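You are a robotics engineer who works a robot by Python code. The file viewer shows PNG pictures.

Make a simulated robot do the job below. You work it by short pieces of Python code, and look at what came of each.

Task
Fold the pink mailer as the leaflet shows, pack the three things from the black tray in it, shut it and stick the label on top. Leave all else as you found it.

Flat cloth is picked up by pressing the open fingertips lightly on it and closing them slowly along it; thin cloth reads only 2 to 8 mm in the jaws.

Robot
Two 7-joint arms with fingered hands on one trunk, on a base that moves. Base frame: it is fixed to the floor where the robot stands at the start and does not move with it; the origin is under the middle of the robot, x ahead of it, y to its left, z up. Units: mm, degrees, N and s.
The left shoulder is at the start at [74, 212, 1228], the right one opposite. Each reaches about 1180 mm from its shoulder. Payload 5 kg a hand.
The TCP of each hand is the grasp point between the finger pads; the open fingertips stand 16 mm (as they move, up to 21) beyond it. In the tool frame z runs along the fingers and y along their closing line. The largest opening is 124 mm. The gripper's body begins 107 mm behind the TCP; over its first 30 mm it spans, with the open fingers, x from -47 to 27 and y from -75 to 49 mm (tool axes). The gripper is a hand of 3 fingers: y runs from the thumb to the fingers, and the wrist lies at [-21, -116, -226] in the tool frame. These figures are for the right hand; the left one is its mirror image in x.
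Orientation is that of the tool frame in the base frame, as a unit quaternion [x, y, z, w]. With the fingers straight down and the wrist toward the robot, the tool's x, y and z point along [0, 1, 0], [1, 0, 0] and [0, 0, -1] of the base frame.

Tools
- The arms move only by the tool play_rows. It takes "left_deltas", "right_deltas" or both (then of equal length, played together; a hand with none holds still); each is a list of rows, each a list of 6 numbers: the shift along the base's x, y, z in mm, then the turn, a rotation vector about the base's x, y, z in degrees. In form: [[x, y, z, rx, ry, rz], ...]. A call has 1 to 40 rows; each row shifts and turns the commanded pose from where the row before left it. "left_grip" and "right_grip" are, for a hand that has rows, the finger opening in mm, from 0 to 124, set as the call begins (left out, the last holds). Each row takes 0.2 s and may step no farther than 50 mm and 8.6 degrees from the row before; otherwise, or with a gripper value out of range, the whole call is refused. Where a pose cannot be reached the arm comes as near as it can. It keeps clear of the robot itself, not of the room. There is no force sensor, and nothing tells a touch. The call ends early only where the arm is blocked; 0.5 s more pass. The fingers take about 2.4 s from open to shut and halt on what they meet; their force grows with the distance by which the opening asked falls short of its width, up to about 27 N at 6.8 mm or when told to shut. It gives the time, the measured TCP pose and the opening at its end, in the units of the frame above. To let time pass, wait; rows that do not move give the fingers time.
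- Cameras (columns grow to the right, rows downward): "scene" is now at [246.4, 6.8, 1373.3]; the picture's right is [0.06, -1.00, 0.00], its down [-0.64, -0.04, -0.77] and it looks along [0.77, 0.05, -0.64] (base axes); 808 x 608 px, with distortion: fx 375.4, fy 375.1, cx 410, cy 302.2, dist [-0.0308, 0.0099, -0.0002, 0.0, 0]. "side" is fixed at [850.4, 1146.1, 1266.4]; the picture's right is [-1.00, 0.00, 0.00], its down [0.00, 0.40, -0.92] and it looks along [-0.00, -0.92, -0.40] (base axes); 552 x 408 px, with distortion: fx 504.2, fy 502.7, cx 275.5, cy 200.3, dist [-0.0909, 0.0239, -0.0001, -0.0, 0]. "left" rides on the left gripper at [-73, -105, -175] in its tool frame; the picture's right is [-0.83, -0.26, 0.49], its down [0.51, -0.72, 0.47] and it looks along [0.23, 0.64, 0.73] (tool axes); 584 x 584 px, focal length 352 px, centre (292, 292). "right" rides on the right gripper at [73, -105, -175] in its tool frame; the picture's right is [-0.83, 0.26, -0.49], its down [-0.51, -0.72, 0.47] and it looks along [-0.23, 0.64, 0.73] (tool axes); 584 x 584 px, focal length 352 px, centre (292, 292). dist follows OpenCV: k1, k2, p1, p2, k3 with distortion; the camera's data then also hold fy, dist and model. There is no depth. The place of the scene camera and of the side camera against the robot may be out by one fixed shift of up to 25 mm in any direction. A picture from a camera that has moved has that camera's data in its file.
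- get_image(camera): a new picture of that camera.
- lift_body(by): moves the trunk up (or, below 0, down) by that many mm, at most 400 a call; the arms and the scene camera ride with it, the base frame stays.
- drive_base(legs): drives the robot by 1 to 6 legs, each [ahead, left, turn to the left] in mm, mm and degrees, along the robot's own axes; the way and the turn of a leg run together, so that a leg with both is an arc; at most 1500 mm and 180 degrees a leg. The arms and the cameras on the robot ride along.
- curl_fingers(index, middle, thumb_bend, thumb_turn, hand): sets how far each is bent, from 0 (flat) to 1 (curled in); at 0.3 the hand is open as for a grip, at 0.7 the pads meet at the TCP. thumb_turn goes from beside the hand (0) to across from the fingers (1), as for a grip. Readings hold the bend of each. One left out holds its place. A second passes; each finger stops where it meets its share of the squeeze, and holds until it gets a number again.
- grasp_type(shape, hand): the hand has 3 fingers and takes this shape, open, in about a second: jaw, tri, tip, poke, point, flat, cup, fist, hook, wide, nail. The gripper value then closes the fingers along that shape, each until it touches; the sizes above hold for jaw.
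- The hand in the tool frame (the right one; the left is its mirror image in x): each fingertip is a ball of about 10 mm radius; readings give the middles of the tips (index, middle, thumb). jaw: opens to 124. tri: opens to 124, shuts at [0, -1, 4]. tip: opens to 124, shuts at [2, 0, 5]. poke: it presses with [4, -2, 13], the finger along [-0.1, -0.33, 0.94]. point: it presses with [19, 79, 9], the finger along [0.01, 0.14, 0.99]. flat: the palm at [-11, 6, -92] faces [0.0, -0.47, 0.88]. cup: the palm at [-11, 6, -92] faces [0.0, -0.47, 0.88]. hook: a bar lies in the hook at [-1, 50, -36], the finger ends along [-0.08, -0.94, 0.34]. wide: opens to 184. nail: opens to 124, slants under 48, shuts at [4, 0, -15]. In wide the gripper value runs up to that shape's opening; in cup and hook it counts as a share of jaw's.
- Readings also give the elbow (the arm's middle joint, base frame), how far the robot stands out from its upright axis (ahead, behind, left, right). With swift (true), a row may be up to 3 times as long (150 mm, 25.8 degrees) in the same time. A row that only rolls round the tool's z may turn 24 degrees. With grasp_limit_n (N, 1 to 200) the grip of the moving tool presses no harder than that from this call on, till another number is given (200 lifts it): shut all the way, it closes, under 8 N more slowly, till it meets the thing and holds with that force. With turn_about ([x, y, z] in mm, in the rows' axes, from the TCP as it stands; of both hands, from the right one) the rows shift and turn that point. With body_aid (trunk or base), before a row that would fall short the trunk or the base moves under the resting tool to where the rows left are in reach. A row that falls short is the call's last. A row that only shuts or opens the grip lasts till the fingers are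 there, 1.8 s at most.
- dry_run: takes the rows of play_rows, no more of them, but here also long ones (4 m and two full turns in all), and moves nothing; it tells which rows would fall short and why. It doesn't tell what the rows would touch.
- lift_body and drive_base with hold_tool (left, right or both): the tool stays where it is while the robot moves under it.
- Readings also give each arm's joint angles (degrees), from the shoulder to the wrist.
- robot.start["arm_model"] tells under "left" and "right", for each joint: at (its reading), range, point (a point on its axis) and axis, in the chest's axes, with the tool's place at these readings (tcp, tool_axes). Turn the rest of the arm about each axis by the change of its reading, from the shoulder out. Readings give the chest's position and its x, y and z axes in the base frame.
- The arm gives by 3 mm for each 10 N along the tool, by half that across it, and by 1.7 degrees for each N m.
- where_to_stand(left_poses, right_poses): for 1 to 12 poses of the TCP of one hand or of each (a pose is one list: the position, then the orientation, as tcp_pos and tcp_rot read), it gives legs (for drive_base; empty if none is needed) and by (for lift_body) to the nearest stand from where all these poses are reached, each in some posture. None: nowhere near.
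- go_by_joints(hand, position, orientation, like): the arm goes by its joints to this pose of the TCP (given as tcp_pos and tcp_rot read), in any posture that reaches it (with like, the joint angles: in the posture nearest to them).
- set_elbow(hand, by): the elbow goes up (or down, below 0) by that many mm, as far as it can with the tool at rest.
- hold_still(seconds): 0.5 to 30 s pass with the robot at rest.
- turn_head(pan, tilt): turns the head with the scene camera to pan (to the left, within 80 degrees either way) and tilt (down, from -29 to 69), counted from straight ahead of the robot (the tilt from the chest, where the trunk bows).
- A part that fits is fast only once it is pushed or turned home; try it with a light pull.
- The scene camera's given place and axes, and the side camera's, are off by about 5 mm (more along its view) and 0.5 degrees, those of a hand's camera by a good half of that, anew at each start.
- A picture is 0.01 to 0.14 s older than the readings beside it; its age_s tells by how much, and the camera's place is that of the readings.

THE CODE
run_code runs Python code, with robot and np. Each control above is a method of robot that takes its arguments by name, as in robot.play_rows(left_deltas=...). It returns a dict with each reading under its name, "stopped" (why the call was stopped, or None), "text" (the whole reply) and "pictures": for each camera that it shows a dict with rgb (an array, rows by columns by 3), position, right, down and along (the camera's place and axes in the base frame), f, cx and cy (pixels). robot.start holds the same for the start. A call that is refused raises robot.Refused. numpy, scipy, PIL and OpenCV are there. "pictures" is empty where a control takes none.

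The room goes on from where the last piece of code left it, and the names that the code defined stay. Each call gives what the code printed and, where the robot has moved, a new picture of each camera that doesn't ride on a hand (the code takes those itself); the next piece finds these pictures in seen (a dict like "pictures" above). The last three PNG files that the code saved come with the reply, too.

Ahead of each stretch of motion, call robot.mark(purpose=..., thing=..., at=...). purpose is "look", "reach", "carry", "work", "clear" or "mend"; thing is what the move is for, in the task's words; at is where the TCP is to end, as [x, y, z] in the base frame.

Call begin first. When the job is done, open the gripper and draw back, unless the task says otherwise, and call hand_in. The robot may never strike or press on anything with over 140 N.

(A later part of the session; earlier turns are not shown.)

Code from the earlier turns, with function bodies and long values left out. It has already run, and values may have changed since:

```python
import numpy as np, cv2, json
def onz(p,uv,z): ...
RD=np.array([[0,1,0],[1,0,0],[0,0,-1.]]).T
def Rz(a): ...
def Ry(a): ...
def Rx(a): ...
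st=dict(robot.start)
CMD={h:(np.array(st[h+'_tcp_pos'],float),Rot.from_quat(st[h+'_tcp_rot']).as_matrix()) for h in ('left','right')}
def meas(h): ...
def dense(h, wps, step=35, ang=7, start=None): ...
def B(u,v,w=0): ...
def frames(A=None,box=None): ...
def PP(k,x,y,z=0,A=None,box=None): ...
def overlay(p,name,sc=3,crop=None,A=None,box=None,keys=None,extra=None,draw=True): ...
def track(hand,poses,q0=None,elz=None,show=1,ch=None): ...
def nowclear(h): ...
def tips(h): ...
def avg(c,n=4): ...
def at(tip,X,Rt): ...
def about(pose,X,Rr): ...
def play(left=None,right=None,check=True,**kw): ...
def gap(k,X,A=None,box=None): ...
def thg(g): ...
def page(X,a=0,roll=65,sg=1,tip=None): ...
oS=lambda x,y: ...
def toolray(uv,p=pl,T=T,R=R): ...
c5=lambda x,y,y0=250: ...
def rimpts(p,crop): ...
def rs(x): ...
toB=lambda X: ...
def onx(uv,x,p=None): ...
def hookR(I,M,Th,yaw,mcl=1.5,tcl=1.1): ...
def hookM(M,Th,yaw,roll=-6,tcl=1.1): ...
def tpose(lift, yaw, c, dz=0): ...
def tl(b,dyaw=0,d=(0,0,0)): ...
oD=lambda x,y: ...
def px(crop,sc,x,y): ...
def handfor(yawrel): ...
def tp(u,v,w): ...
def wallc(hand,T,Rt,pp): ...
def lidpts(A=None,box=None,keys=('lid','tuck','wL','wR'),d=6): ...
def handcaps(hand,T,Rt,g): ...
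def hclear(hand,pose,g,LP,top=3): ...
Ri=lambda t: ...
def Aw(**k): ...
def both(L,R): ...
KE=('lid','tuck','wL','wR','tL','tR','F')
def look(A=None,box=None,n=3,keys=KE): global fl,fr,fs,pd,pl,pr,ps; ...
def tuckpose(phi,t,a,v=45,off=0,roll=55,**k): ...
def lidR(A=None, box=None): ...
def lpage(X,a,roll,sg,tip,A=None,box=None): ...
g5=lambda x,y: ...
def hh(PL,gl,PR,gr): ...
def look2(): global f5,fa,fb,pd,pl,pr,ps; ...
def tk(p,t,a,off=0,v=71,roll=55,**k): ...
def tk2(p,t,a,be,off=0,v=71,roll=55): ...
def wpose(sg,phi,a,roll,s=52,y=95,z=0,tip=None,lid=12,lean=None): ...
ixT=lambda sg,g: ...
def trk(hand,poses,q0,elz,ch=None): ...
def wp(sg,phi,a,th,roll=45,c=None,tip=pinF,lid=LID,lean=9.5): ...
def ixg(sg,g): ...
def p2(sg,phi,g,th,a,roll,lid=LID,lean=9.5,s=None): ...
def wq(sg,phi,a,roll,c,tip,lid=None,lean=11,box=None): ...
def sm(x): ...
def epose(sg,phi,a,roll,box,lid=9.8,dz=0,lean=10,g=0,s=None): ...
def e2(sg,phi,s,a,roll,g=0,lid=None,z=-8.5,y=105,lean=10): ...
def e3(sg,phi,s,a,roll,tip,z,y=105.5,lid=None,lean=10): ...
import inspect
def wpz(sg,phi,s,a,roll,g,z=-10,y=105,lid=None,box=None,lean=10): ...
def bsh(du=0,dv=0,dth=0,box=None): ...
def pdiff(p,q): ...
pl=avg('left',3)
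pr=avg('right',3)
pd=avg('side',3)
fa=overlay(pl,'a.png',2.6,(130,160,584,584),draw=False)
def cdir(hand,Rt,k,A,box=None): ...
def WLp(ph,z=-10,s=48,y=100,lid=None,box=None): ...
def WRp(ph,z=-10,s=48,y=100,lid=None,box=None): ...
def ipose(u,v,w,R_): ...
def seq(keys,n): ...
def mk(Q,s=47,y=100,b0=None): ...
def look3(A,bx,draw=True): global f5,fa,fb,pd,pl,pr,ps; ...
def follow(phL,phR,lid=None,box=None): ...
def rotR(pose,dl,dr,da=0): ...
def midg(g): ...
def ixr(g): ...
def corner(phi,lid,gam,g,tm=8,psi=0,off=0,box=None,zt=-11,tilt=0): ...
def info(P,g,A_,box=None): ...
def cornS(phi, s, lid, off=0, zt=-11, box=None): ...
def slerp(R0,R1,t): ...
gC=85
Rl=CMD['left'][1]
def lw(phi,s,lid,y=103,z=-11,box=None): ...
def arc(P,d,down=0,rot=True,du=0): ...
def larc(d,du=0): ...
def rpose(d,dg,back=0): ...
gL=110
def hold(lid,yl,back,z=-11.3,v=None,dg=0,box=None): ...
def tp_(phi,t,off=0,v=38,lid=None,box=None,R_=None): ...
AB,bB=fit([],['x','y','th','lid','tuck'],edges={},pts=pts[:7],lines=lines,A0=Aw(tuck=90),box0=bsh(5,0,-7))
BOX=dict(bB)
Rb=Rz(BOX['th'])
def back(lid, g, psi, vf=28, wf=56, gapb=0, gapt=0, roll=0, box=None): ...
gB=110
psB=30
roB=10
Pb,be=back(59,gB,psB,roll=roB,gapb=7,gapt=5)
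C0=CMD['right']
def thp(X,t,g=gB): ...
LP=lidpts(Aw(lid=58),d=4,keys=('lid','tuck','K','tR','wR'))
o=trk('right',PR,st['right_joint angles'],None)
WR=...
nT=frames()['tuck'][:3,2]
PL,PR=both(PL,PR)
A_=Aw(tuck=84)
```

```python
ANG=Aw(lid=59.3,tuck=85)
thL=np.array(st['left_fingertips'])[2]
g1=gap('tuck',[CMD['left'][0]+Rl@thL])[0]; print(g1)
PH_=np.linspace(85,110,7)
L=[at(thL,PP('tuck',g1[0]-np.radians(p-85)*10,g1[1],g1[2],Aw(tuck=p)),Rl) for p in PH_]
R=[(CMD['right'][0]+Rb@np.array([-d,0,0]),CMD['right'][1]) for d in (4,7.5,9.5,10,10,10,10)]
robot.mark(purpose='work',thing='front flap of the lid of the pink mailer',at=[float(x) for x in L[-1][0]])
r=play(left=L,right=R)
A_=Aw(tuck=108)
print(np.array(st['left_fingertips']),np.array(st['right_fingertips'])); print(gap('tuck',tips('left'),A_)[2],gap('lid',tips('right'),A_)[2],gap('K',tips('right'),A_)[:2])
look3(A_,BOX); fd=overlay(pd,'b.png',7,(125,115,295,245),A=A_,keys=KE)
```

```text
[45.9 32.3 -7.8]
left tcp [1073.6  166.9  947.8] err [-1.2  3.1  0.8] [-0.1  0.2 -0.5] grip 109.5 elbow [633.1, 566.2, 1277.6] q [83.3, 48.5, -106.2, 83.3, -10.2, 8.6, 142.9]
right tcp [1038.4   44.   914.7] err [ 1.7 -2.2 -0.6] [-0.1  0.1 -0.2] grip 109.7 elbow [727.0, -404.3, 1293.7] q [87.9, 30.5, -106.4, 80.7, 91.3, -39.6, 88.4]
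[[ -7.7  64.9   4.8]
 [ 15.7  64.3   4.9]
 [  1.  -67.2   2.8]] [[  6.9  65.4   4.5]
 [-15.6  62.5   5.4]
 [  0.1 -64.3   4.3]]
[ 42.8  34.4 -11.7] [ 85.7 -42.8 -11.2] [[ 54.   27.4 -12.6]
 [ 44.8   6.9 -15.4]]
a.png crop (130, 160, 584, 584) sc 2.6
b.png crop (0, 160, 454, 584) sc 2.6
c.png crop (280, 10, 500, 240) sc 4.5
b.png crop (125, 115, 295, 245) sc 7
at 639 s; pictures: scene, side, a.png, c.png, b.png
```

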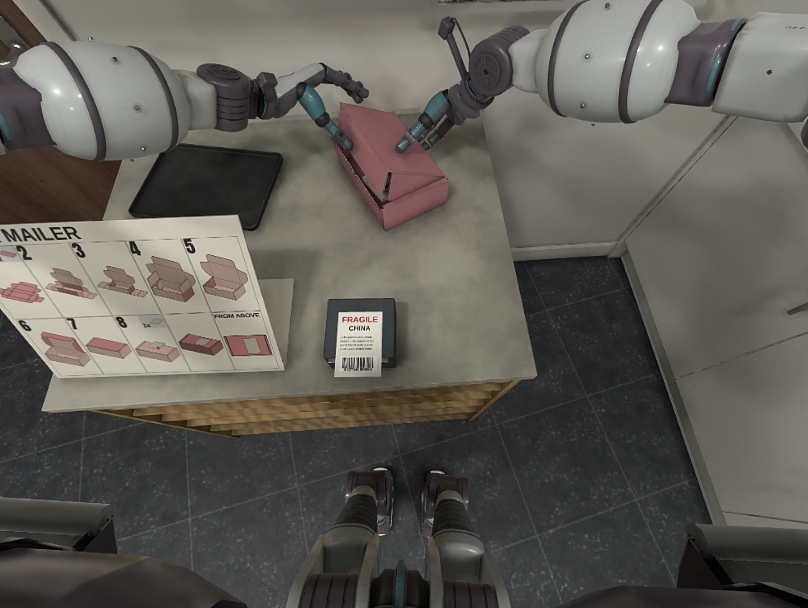

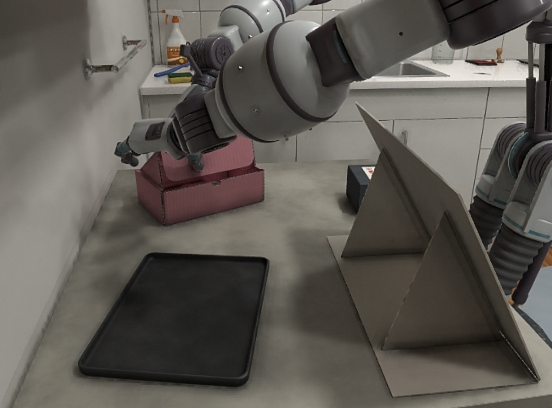

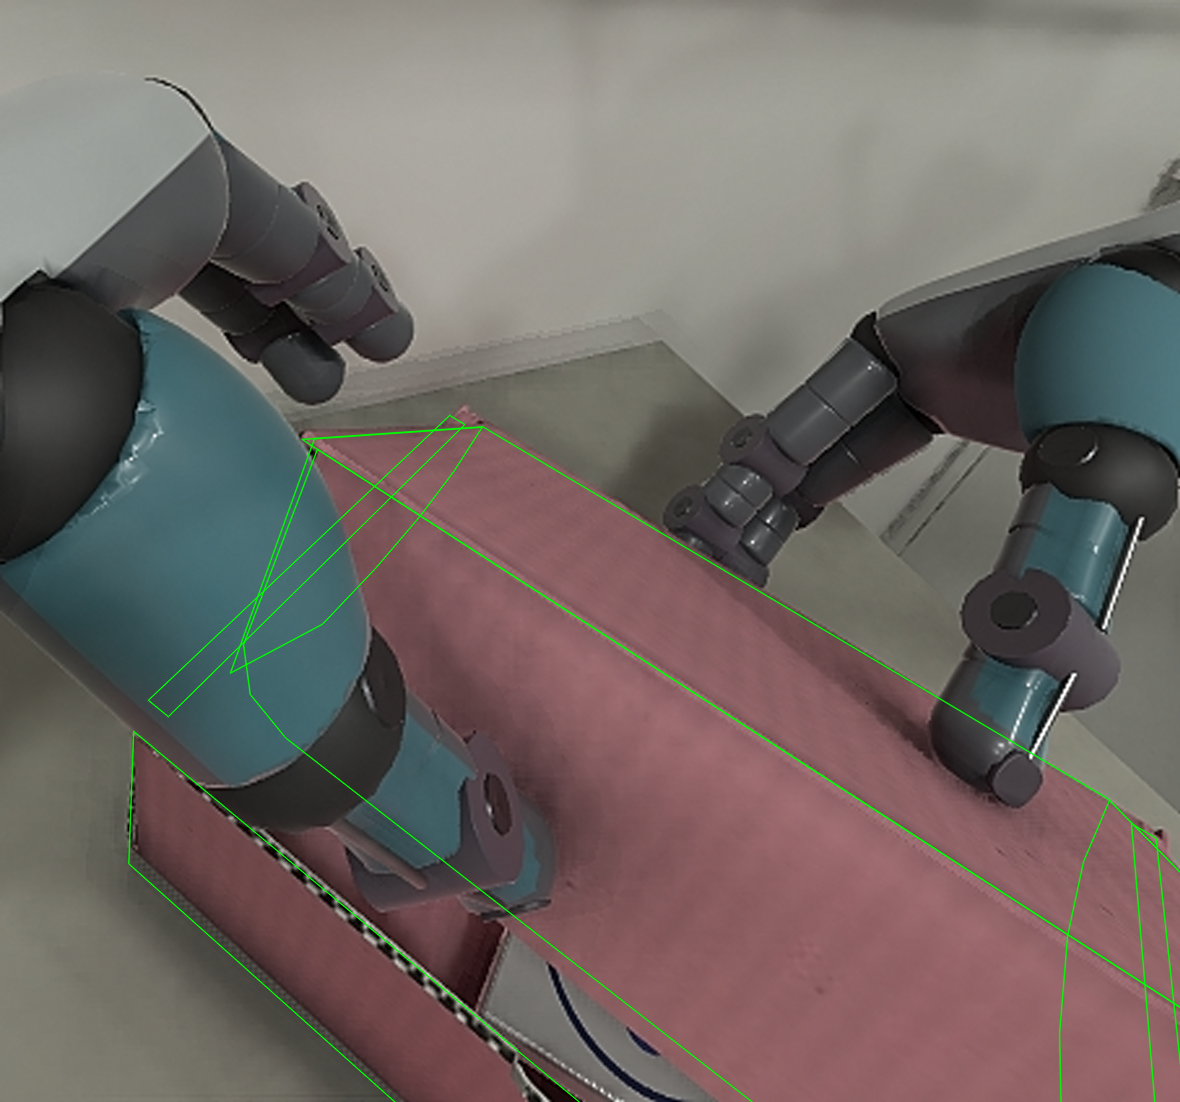

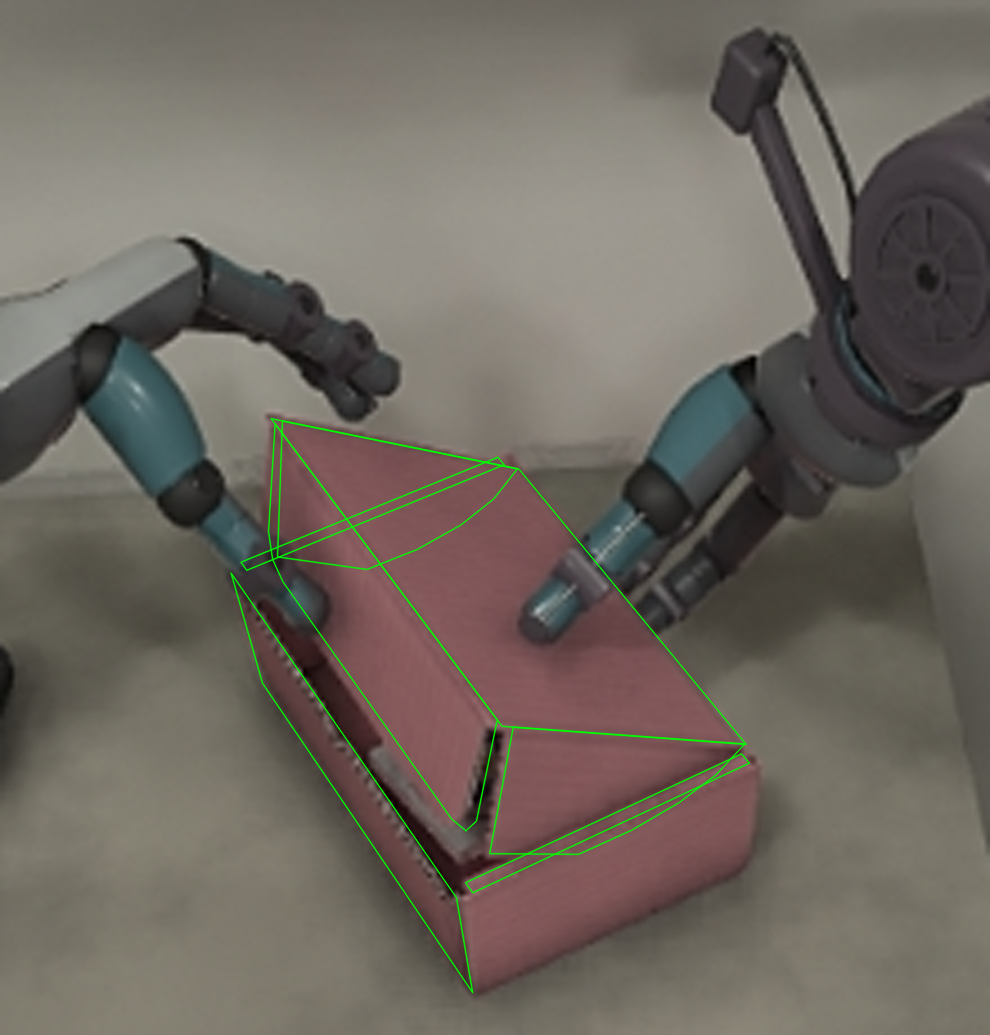

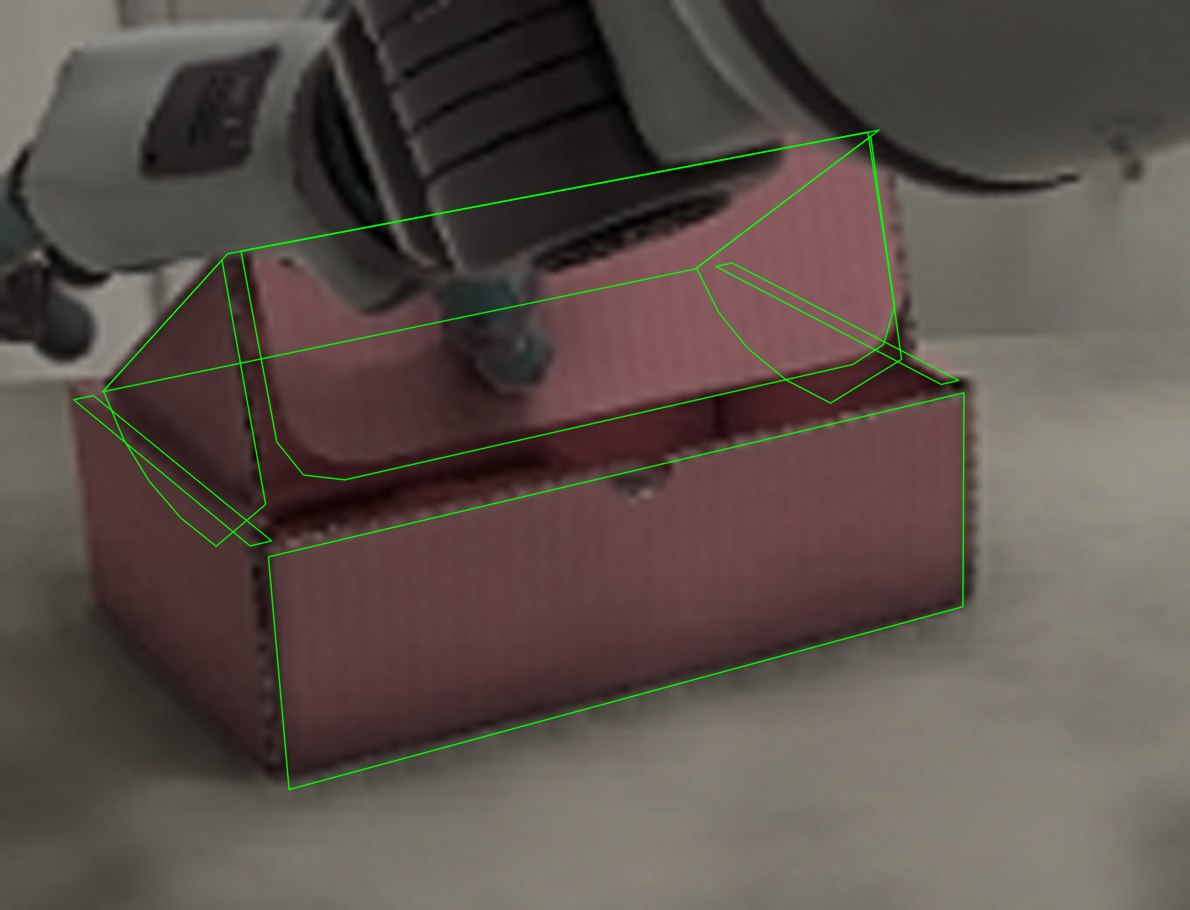

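```python
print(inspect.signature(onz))
for uv in ((480,1012),(620,1098),(508,935)):
    print(toB(onz(pl,fa(*uv),821.6+26)))
ANG=Aw(tuck=108,lid=59.3); Hg=B(78.8,0,74.5)
XI=CMD['right'][0]+CMD['right'][1]@ixr(gB); CR2=CMD['right']; CL2=CMD['left']
XT=CR2[0]+CR2[1]@thg(gB); XL=CL2[0]+Rl@thL; print(gap('lid',[XT]),toB(XI))
from scipy.optimize import brentq
def rpress(lid,z=-9.5,lift=0):
    f=lambda b:gap('lid',[about((XT,np.eye(3)),XI,Rb@Ry(-b)@Rb.T)[0]+np.array([0,0,lift])],Aw(lid=lid))[0][2]-z
    b=brentq(f,-10,60); P=about(CR2,XI,Rb@Ry(-b)@Rb.T); return (P[0]+np.array([0,0,lift]),P[1])
LD=np.linspace(59.3,69,6)[1:]
R=[rpress(l) for l in LD]; L=[at(thL,Hg+Rb@Ry(-(l-59.3))@Rb.T@(XL-Hg),Rl) for l in LD]
print([toB(p[0]+Rl@thL).round(0) for p in L])
LP=lidpts(Aw(lid=69),d=3,keys=('F','tL','lid','wL')); print(hclear('left',L[-1],gL,LP))
track('left',L,show=9); track('right',R,show=9)
```

```text
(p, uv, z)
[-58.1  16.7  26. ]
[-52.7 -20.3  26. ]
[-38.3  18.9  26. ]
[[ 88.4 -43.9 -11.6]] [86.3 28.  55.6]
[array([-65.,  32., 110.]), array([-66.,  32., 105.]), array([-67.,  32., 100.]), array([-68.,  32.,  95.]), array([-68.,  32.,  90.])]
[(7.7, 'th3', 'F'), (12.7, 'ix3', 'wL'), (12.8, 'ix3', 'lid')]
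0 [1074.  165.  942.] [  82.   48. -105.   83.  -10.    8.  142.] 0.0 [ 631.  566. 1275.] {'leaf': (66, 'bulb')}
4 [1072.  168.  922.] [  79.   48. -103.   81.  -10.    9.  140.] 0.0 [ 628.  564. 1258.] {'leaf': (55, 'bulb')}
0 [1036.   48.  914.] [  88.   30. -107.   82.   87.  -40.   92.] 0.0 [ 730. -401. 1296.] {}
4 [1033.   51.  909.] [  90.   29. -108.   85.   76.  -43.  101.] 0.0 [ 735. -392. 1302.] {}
at 639 s; pictures: none, as the robot has not moved
```

```python
robot.mark(purpose='work',thing='lid of the pink mailer',at=[float(x) for x in R[-1][0]])
r=play(left=L,right=R)
A_=Aw(lid=69)
print(np.array(st['left_fingertips']),np.array(st['right_fingertips'])); print(gap('tuck',tips('left'),A_)[2],gap('lid',tips('right'),A_)[2],gap('K',tips('right'),A_)[:2]); print(nowclear('left'),nowclear('right'))
look3(A_,BOX); fd=overlay(pd,'b.png',7,(125,115,295,245),A=A_,keys=KE)
```

```text
left tcp [1070.6  169.3  923.8] err [-1.5  1.6  1.4] [ 0.   0.2 -0.5] grip 109.4 elbow [631.0, 567.0, 1261.1] q [79.6, 48.2, -103.2, 81.4, -10.2, 9.4, 140.5]
right tcp [1034.9   47.5  910.2] err [ 1.4 -3.5  1. ] [0.3 0.1 0. ] grip 109.7 elbow [739.0, -389.4, 1317.6] q [91.8, 28.4, -111.6, 84.3, 78.5, -40.6, 100.5]
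[[ -7.7  64.9   4.8]
 [ 15.7  64.3   4.9]
 [ -0.4 -66.9   3.7]] [[  8.3  64.1   4.5]
 [-17.2  63.1   4.4]
 [ -0.7 -65.1   4.7]]
[40.7 32.4 -9.5] [ 87.7 -45.1 -10.2] [[ 57.   27.3 -11.9]
 [ 46.8   5.  -19.2]]
{'leaf': (58, 'bulb')} {'shelf': (119, 'bulb')}
a.png crop (130, 160, 584, 584) sc 2.6
b.png crop (0, 160, 454, 584) sc 2.6
c.png crop (280, 10, 500, 240) sc 4.5
b.png crop (125, 115, 295, 245) sc 7
at 640 s; pictures: scene, side, a.png, c.png, b.png
```

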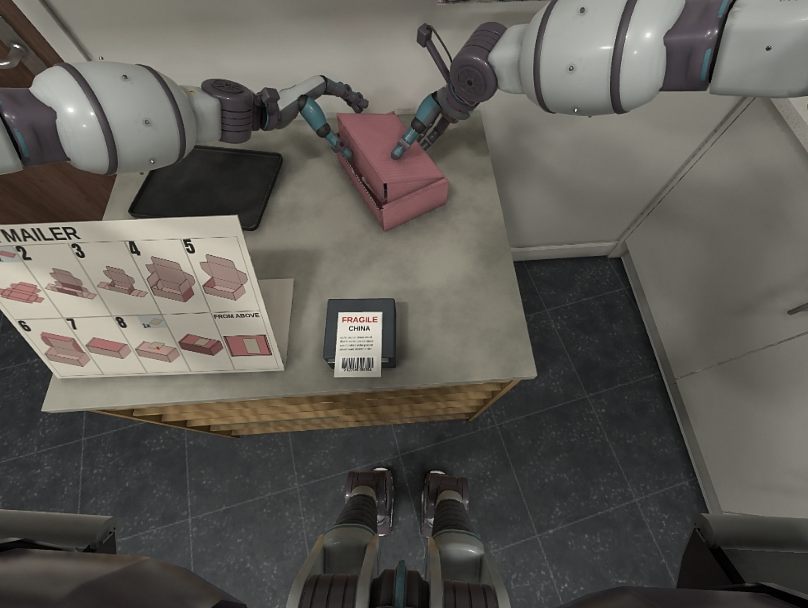

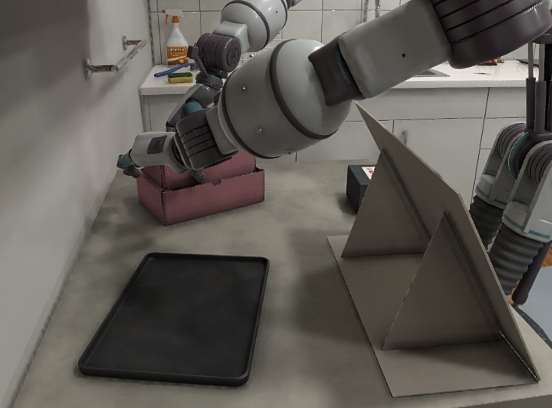

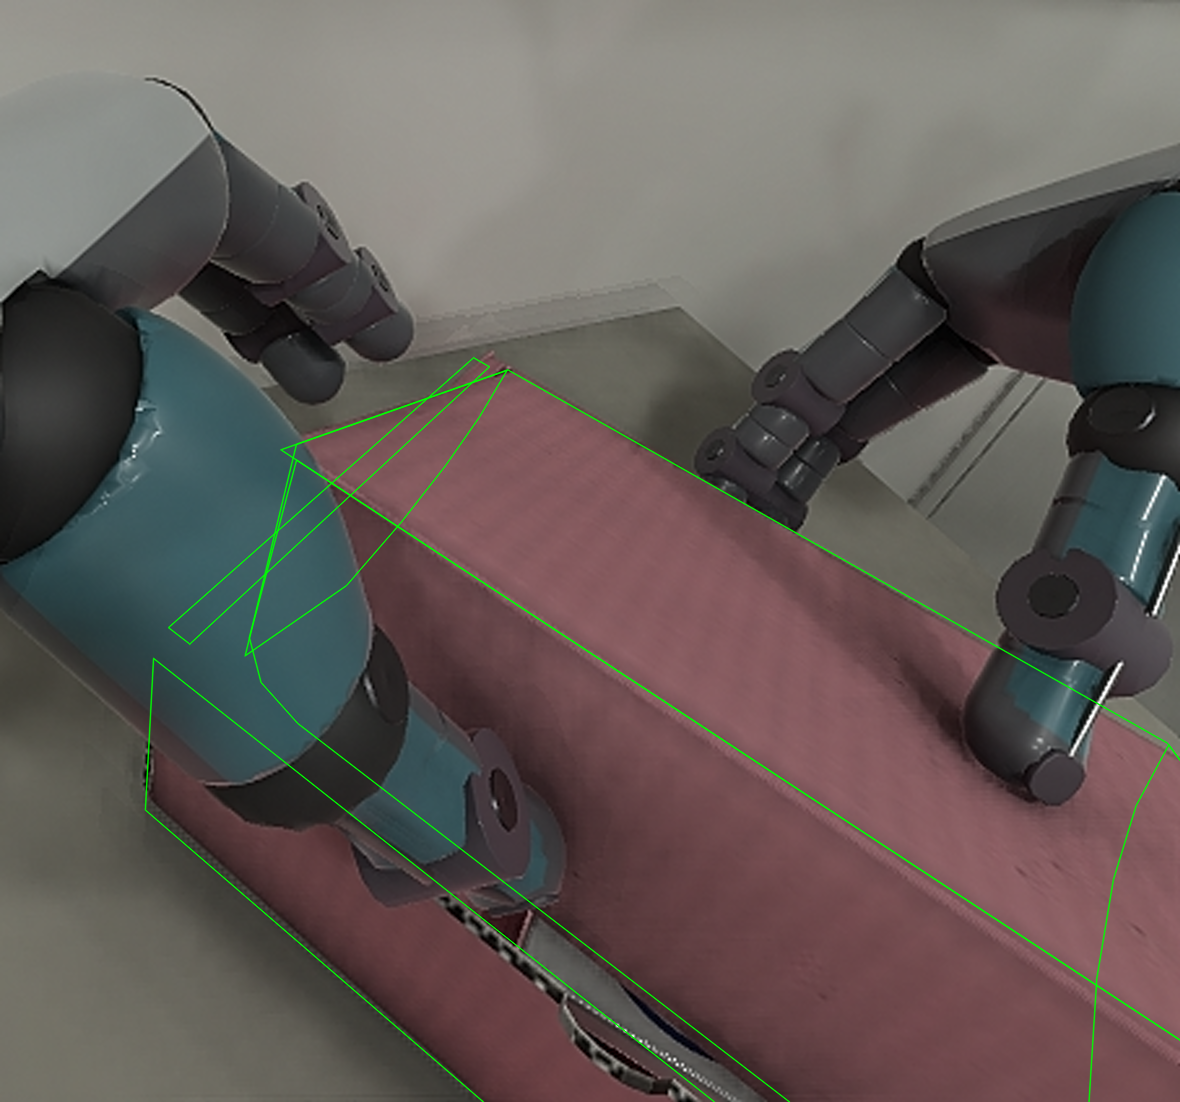

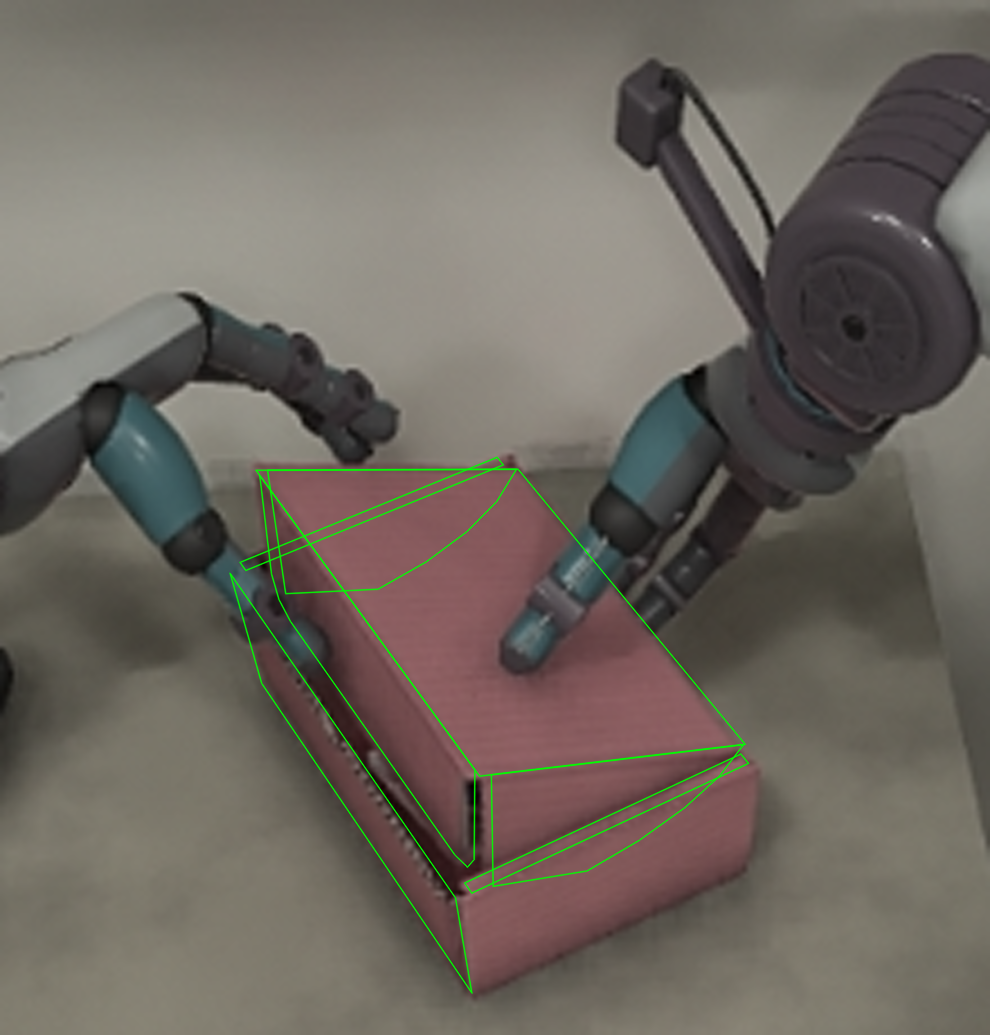

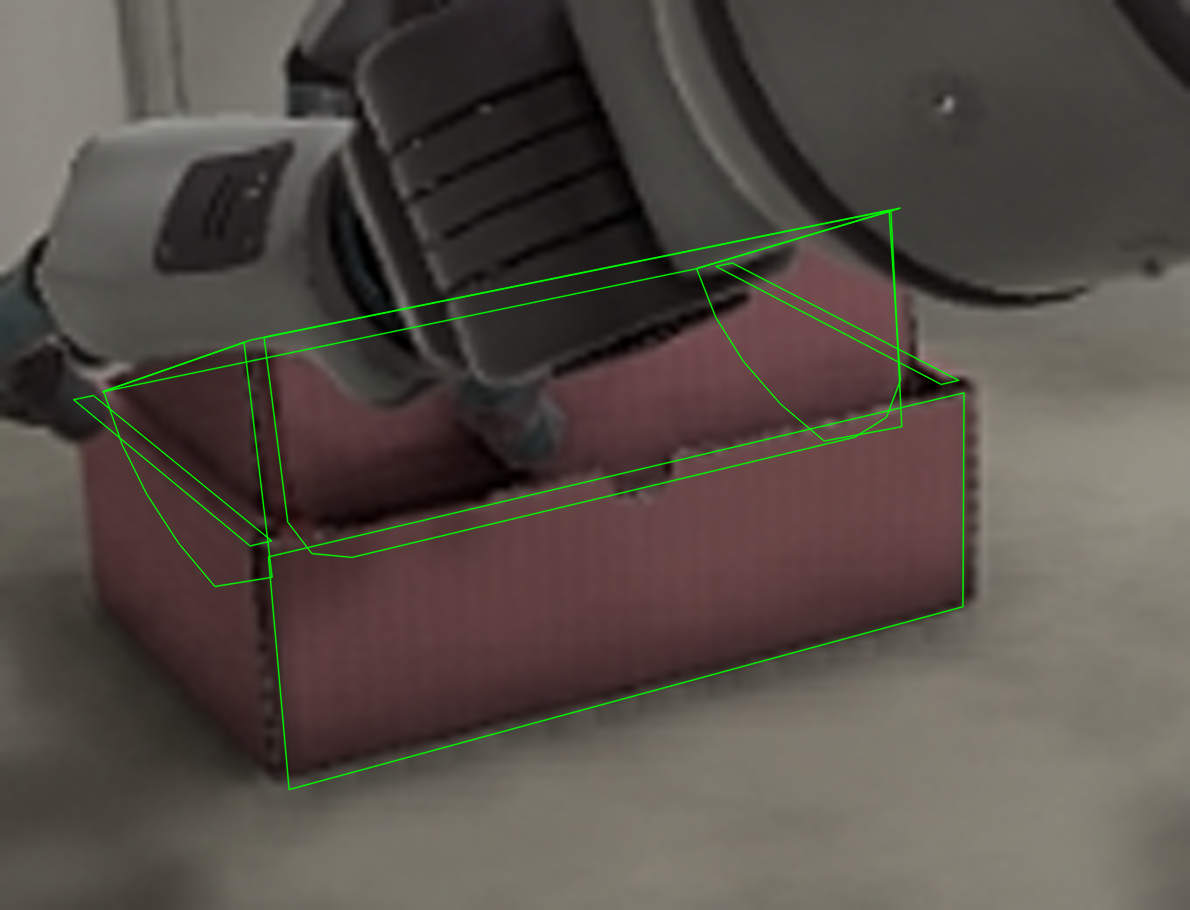

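```python
CL3=CMD['left']
L=dense('left',[(CL3[0]+Rb@np.array([-20,0,7.]),Rl,7),(CL3[0]+Rb@np.array([-32,45,60.]),Rl,14)])
LD=np.r_[70,71,72,np.linspace(72,91.8,9)[1:]]
R=[rpress(l,lift=0) for l in LD]
L,R=both(L,R)
LP=lidpts(Aw(lid=91.4,tuck=90),d=4,keys=('lid','K','tR')); print(hclear('right',R[-1],gB,LP,6))
track('left',L,show=20); track('right',R,show=20)
robot.mark(purpose='work',thing='lid of the pink mailer',at=[float(x) for x in R[-1][0]])
r=play(left=L,right=R)
A_=Aw(lid=91.4,tuck=90)
print(np.array(st['right_fingertips'])); print(gap('lid',tips('right'),A_)[2],gap('K',tips('right'),A_)[:2]); print(nowclear('left'),nowclear('right'))
look3(A_,BOX); fd=overlay(pd,'b.png',7,(125,115,295,245),A=A_,keys=KE)
```

```text
[(-3.2, 'ix3', 'K'), (-3.1, 'th3', 'lid'), (5.6, 'ix3', 'lid'), (7.5, 'mid3', 'K'), (7.8, 'ix2', 'lid'), (8.0, 'ix2', 'K')]
0 [1069.  172.  924.] [  79.   49. -103.   82.  -10.    9.  140.] 0.0 [ 625.  568. 1260.] {'leaf': (54, 'bulb')}
10 [1092.  219.  982.] [  87.   51. -107.   81.  -12.   14.  146.] 0.0 [ 621.  583. 1304.] {'leaf': (94, 'bulb'), 'shelf': (102, 'bulb')}
0 [1033.   51.  909.] [  92.   28. -112.   85.   76.  -41.  103.] 0.0 [ 742. -388. 1317.] {}
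10 [1029.   58.  893.] [  92.   23. -114.   90.   52.  -56.  119.] 0.0 [ 757. -350. 1318.] {}
left tcp [1090.8  220.5  981.2] err [-1.   1.2 -1.2] [-0.2  0.2 -0.1] grip 112.8 elbow [615.0, 584.0, 1302.5] q [86.5, 51.5, -106.5, 80.8, -13.1, 14.5, 146.9]
right tcp [1028.6   57.5  894.3] err [-0.1 -0.7  0.9] [0.5 0.3 0.2] grip 107.4 elbow [761.2, -344.1, 1339.5] q [95.0, 22.4, -117.4, 89.7, 54.4, -52.7, 120.1]
[[  9.3  65.    4.6]
 [-15.8  64.5   5.7]
 [ -0.6 -65.9   2.8]]
[ 95.9 -45.5 -10.4] [[ 56.7  29.   -8.8]
 [ 48.6   7.6 -19.1]]
{'leaf': (94, 'bulb'), 'shelf': (103, 'bulb')} {}
a.png crop (130, 160, 584, 584) sc 2.6
b.png crop (0, 160, 454, 584) sc 2.6
c.png crop (280, 10, 500, 240) sc 4.5
b.png crop (125, 115, 295, 245) sc 7
at 643 s; pictures: scene, side, a.png, c.png, b.png
```

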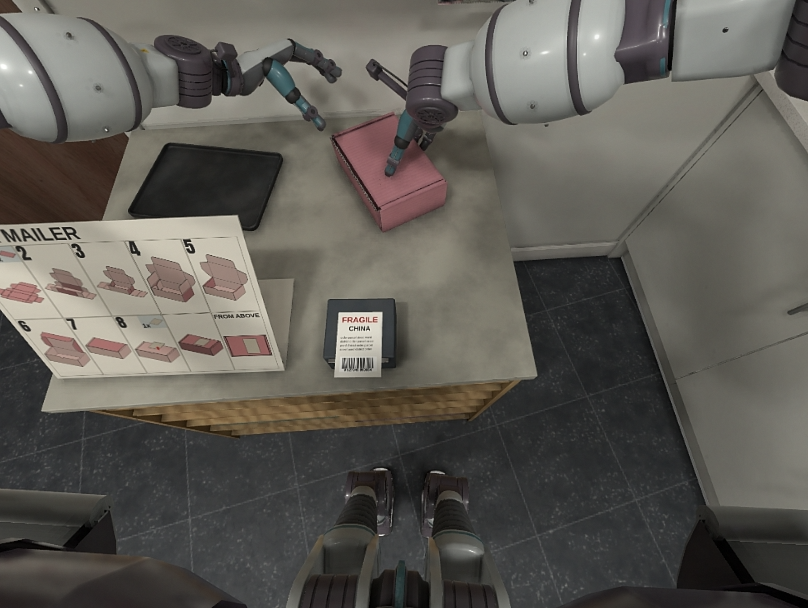

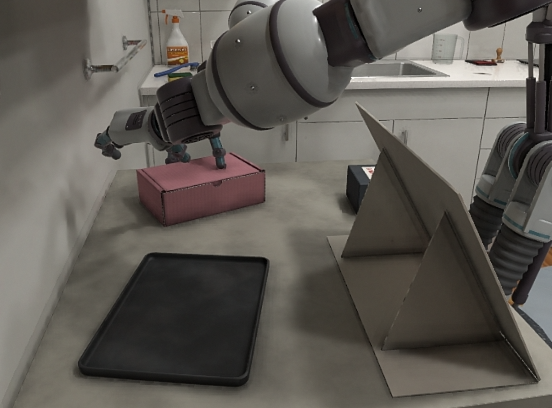

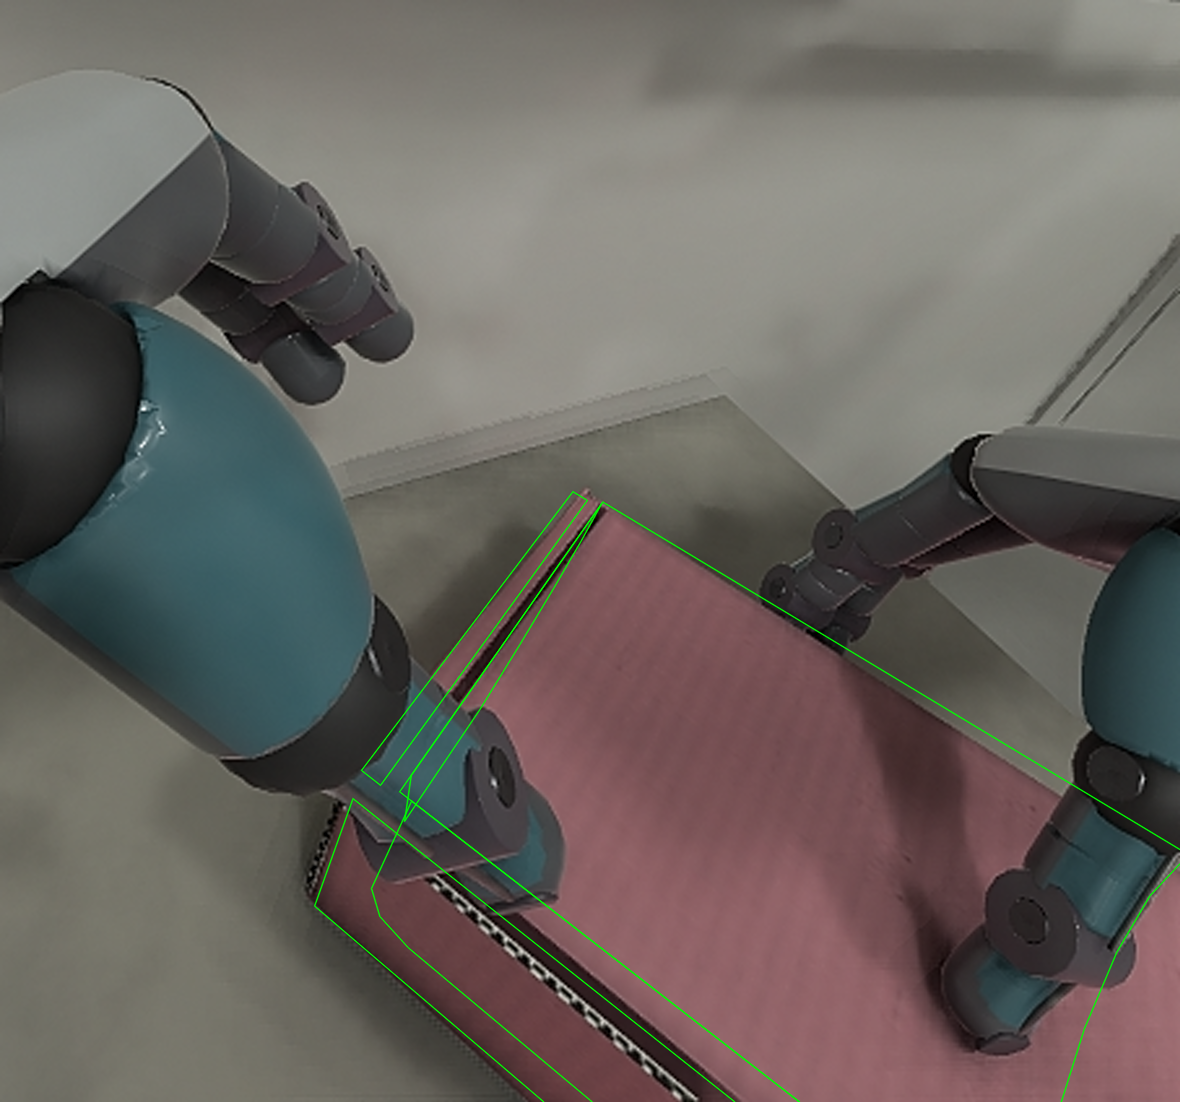

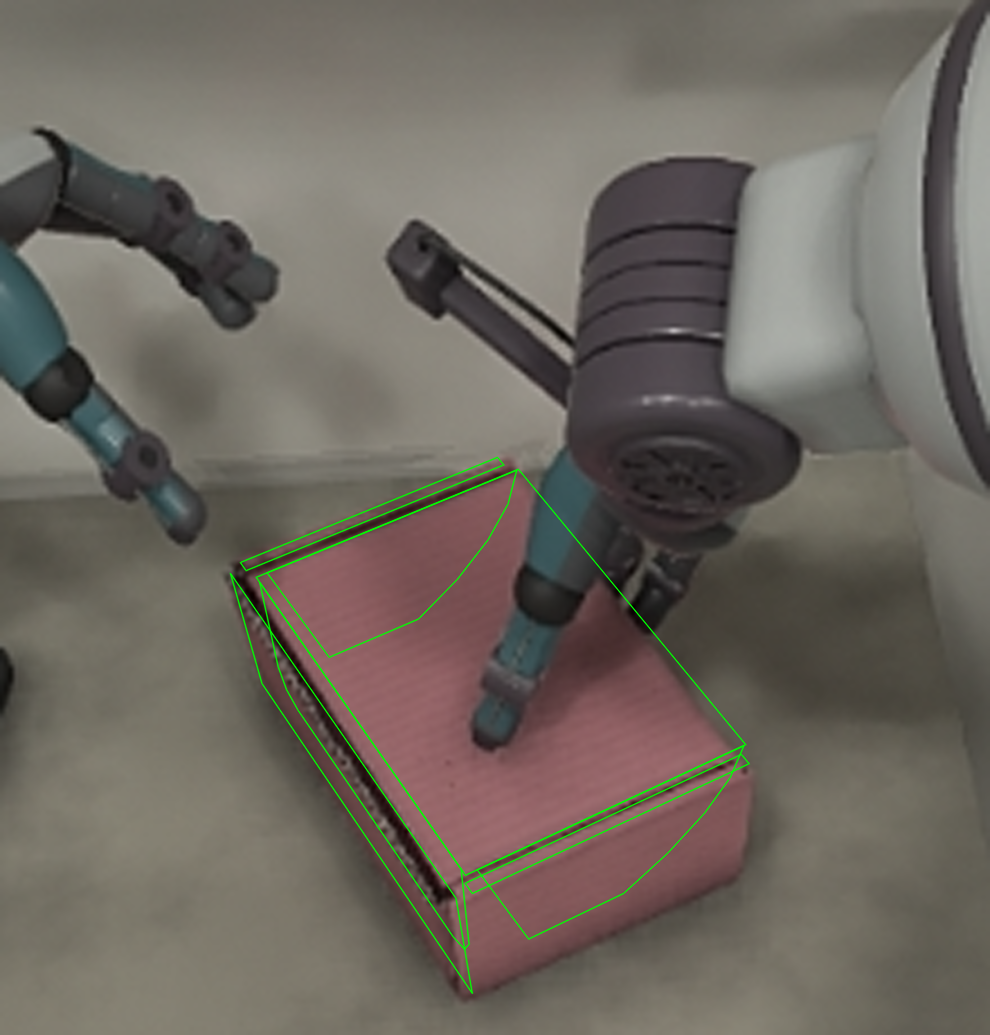

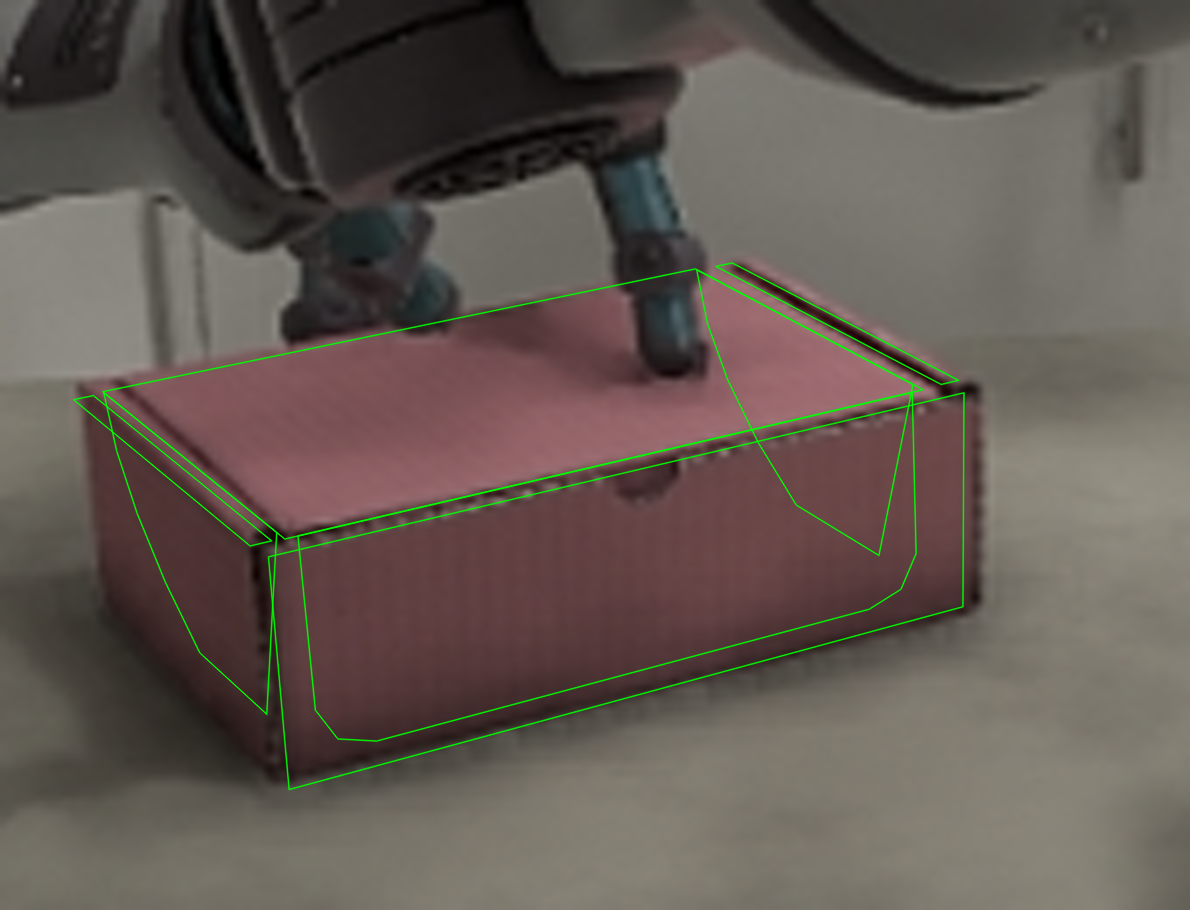

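```python
ps=avg('scene',8); pd=avg('side',8)
f5=overlay(ps,'a.png',10,(310,285,410,392),draw=False)
overlay(ps,'b.png',6.5,(110,300,290,380),draw=False)
overlay(pd,'c.png',12,(335,150,400,230),draw=False)
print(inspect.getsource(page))
import glob; print(glob.glob('*.png'),glob.glob('*.npz'),glob.glob('*.pkl'))
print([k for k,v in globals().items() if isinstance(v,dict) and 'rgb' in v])
```

```text
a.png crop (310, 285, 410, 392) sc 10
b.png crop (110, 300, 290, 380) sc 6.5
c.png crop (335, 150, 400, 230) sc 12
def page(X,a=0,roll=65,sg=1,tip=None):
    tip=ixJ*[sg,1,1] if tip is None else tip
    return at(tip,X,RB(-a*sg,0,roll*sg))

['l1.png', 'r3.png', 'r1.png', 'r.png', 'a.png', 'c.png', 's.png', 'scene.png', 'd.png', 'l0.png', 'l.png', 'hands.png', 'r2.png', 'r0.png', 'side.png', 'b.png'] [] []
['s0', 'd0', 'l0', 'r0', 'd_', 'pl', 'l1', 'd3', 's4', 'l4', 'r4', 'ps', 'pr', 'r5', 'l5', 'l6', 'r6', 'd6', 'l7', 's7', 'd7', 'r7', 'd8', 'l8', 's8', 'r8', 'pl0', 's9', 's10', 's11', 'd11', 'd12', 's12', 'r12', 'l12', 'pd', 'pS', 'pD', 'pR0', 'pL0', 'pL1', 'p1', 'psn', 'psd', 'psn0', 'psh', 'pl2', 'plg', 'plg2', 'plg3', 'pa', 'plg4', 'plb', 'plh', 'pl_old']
at 643 s; pictures: a.png, b.png, c.png
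```

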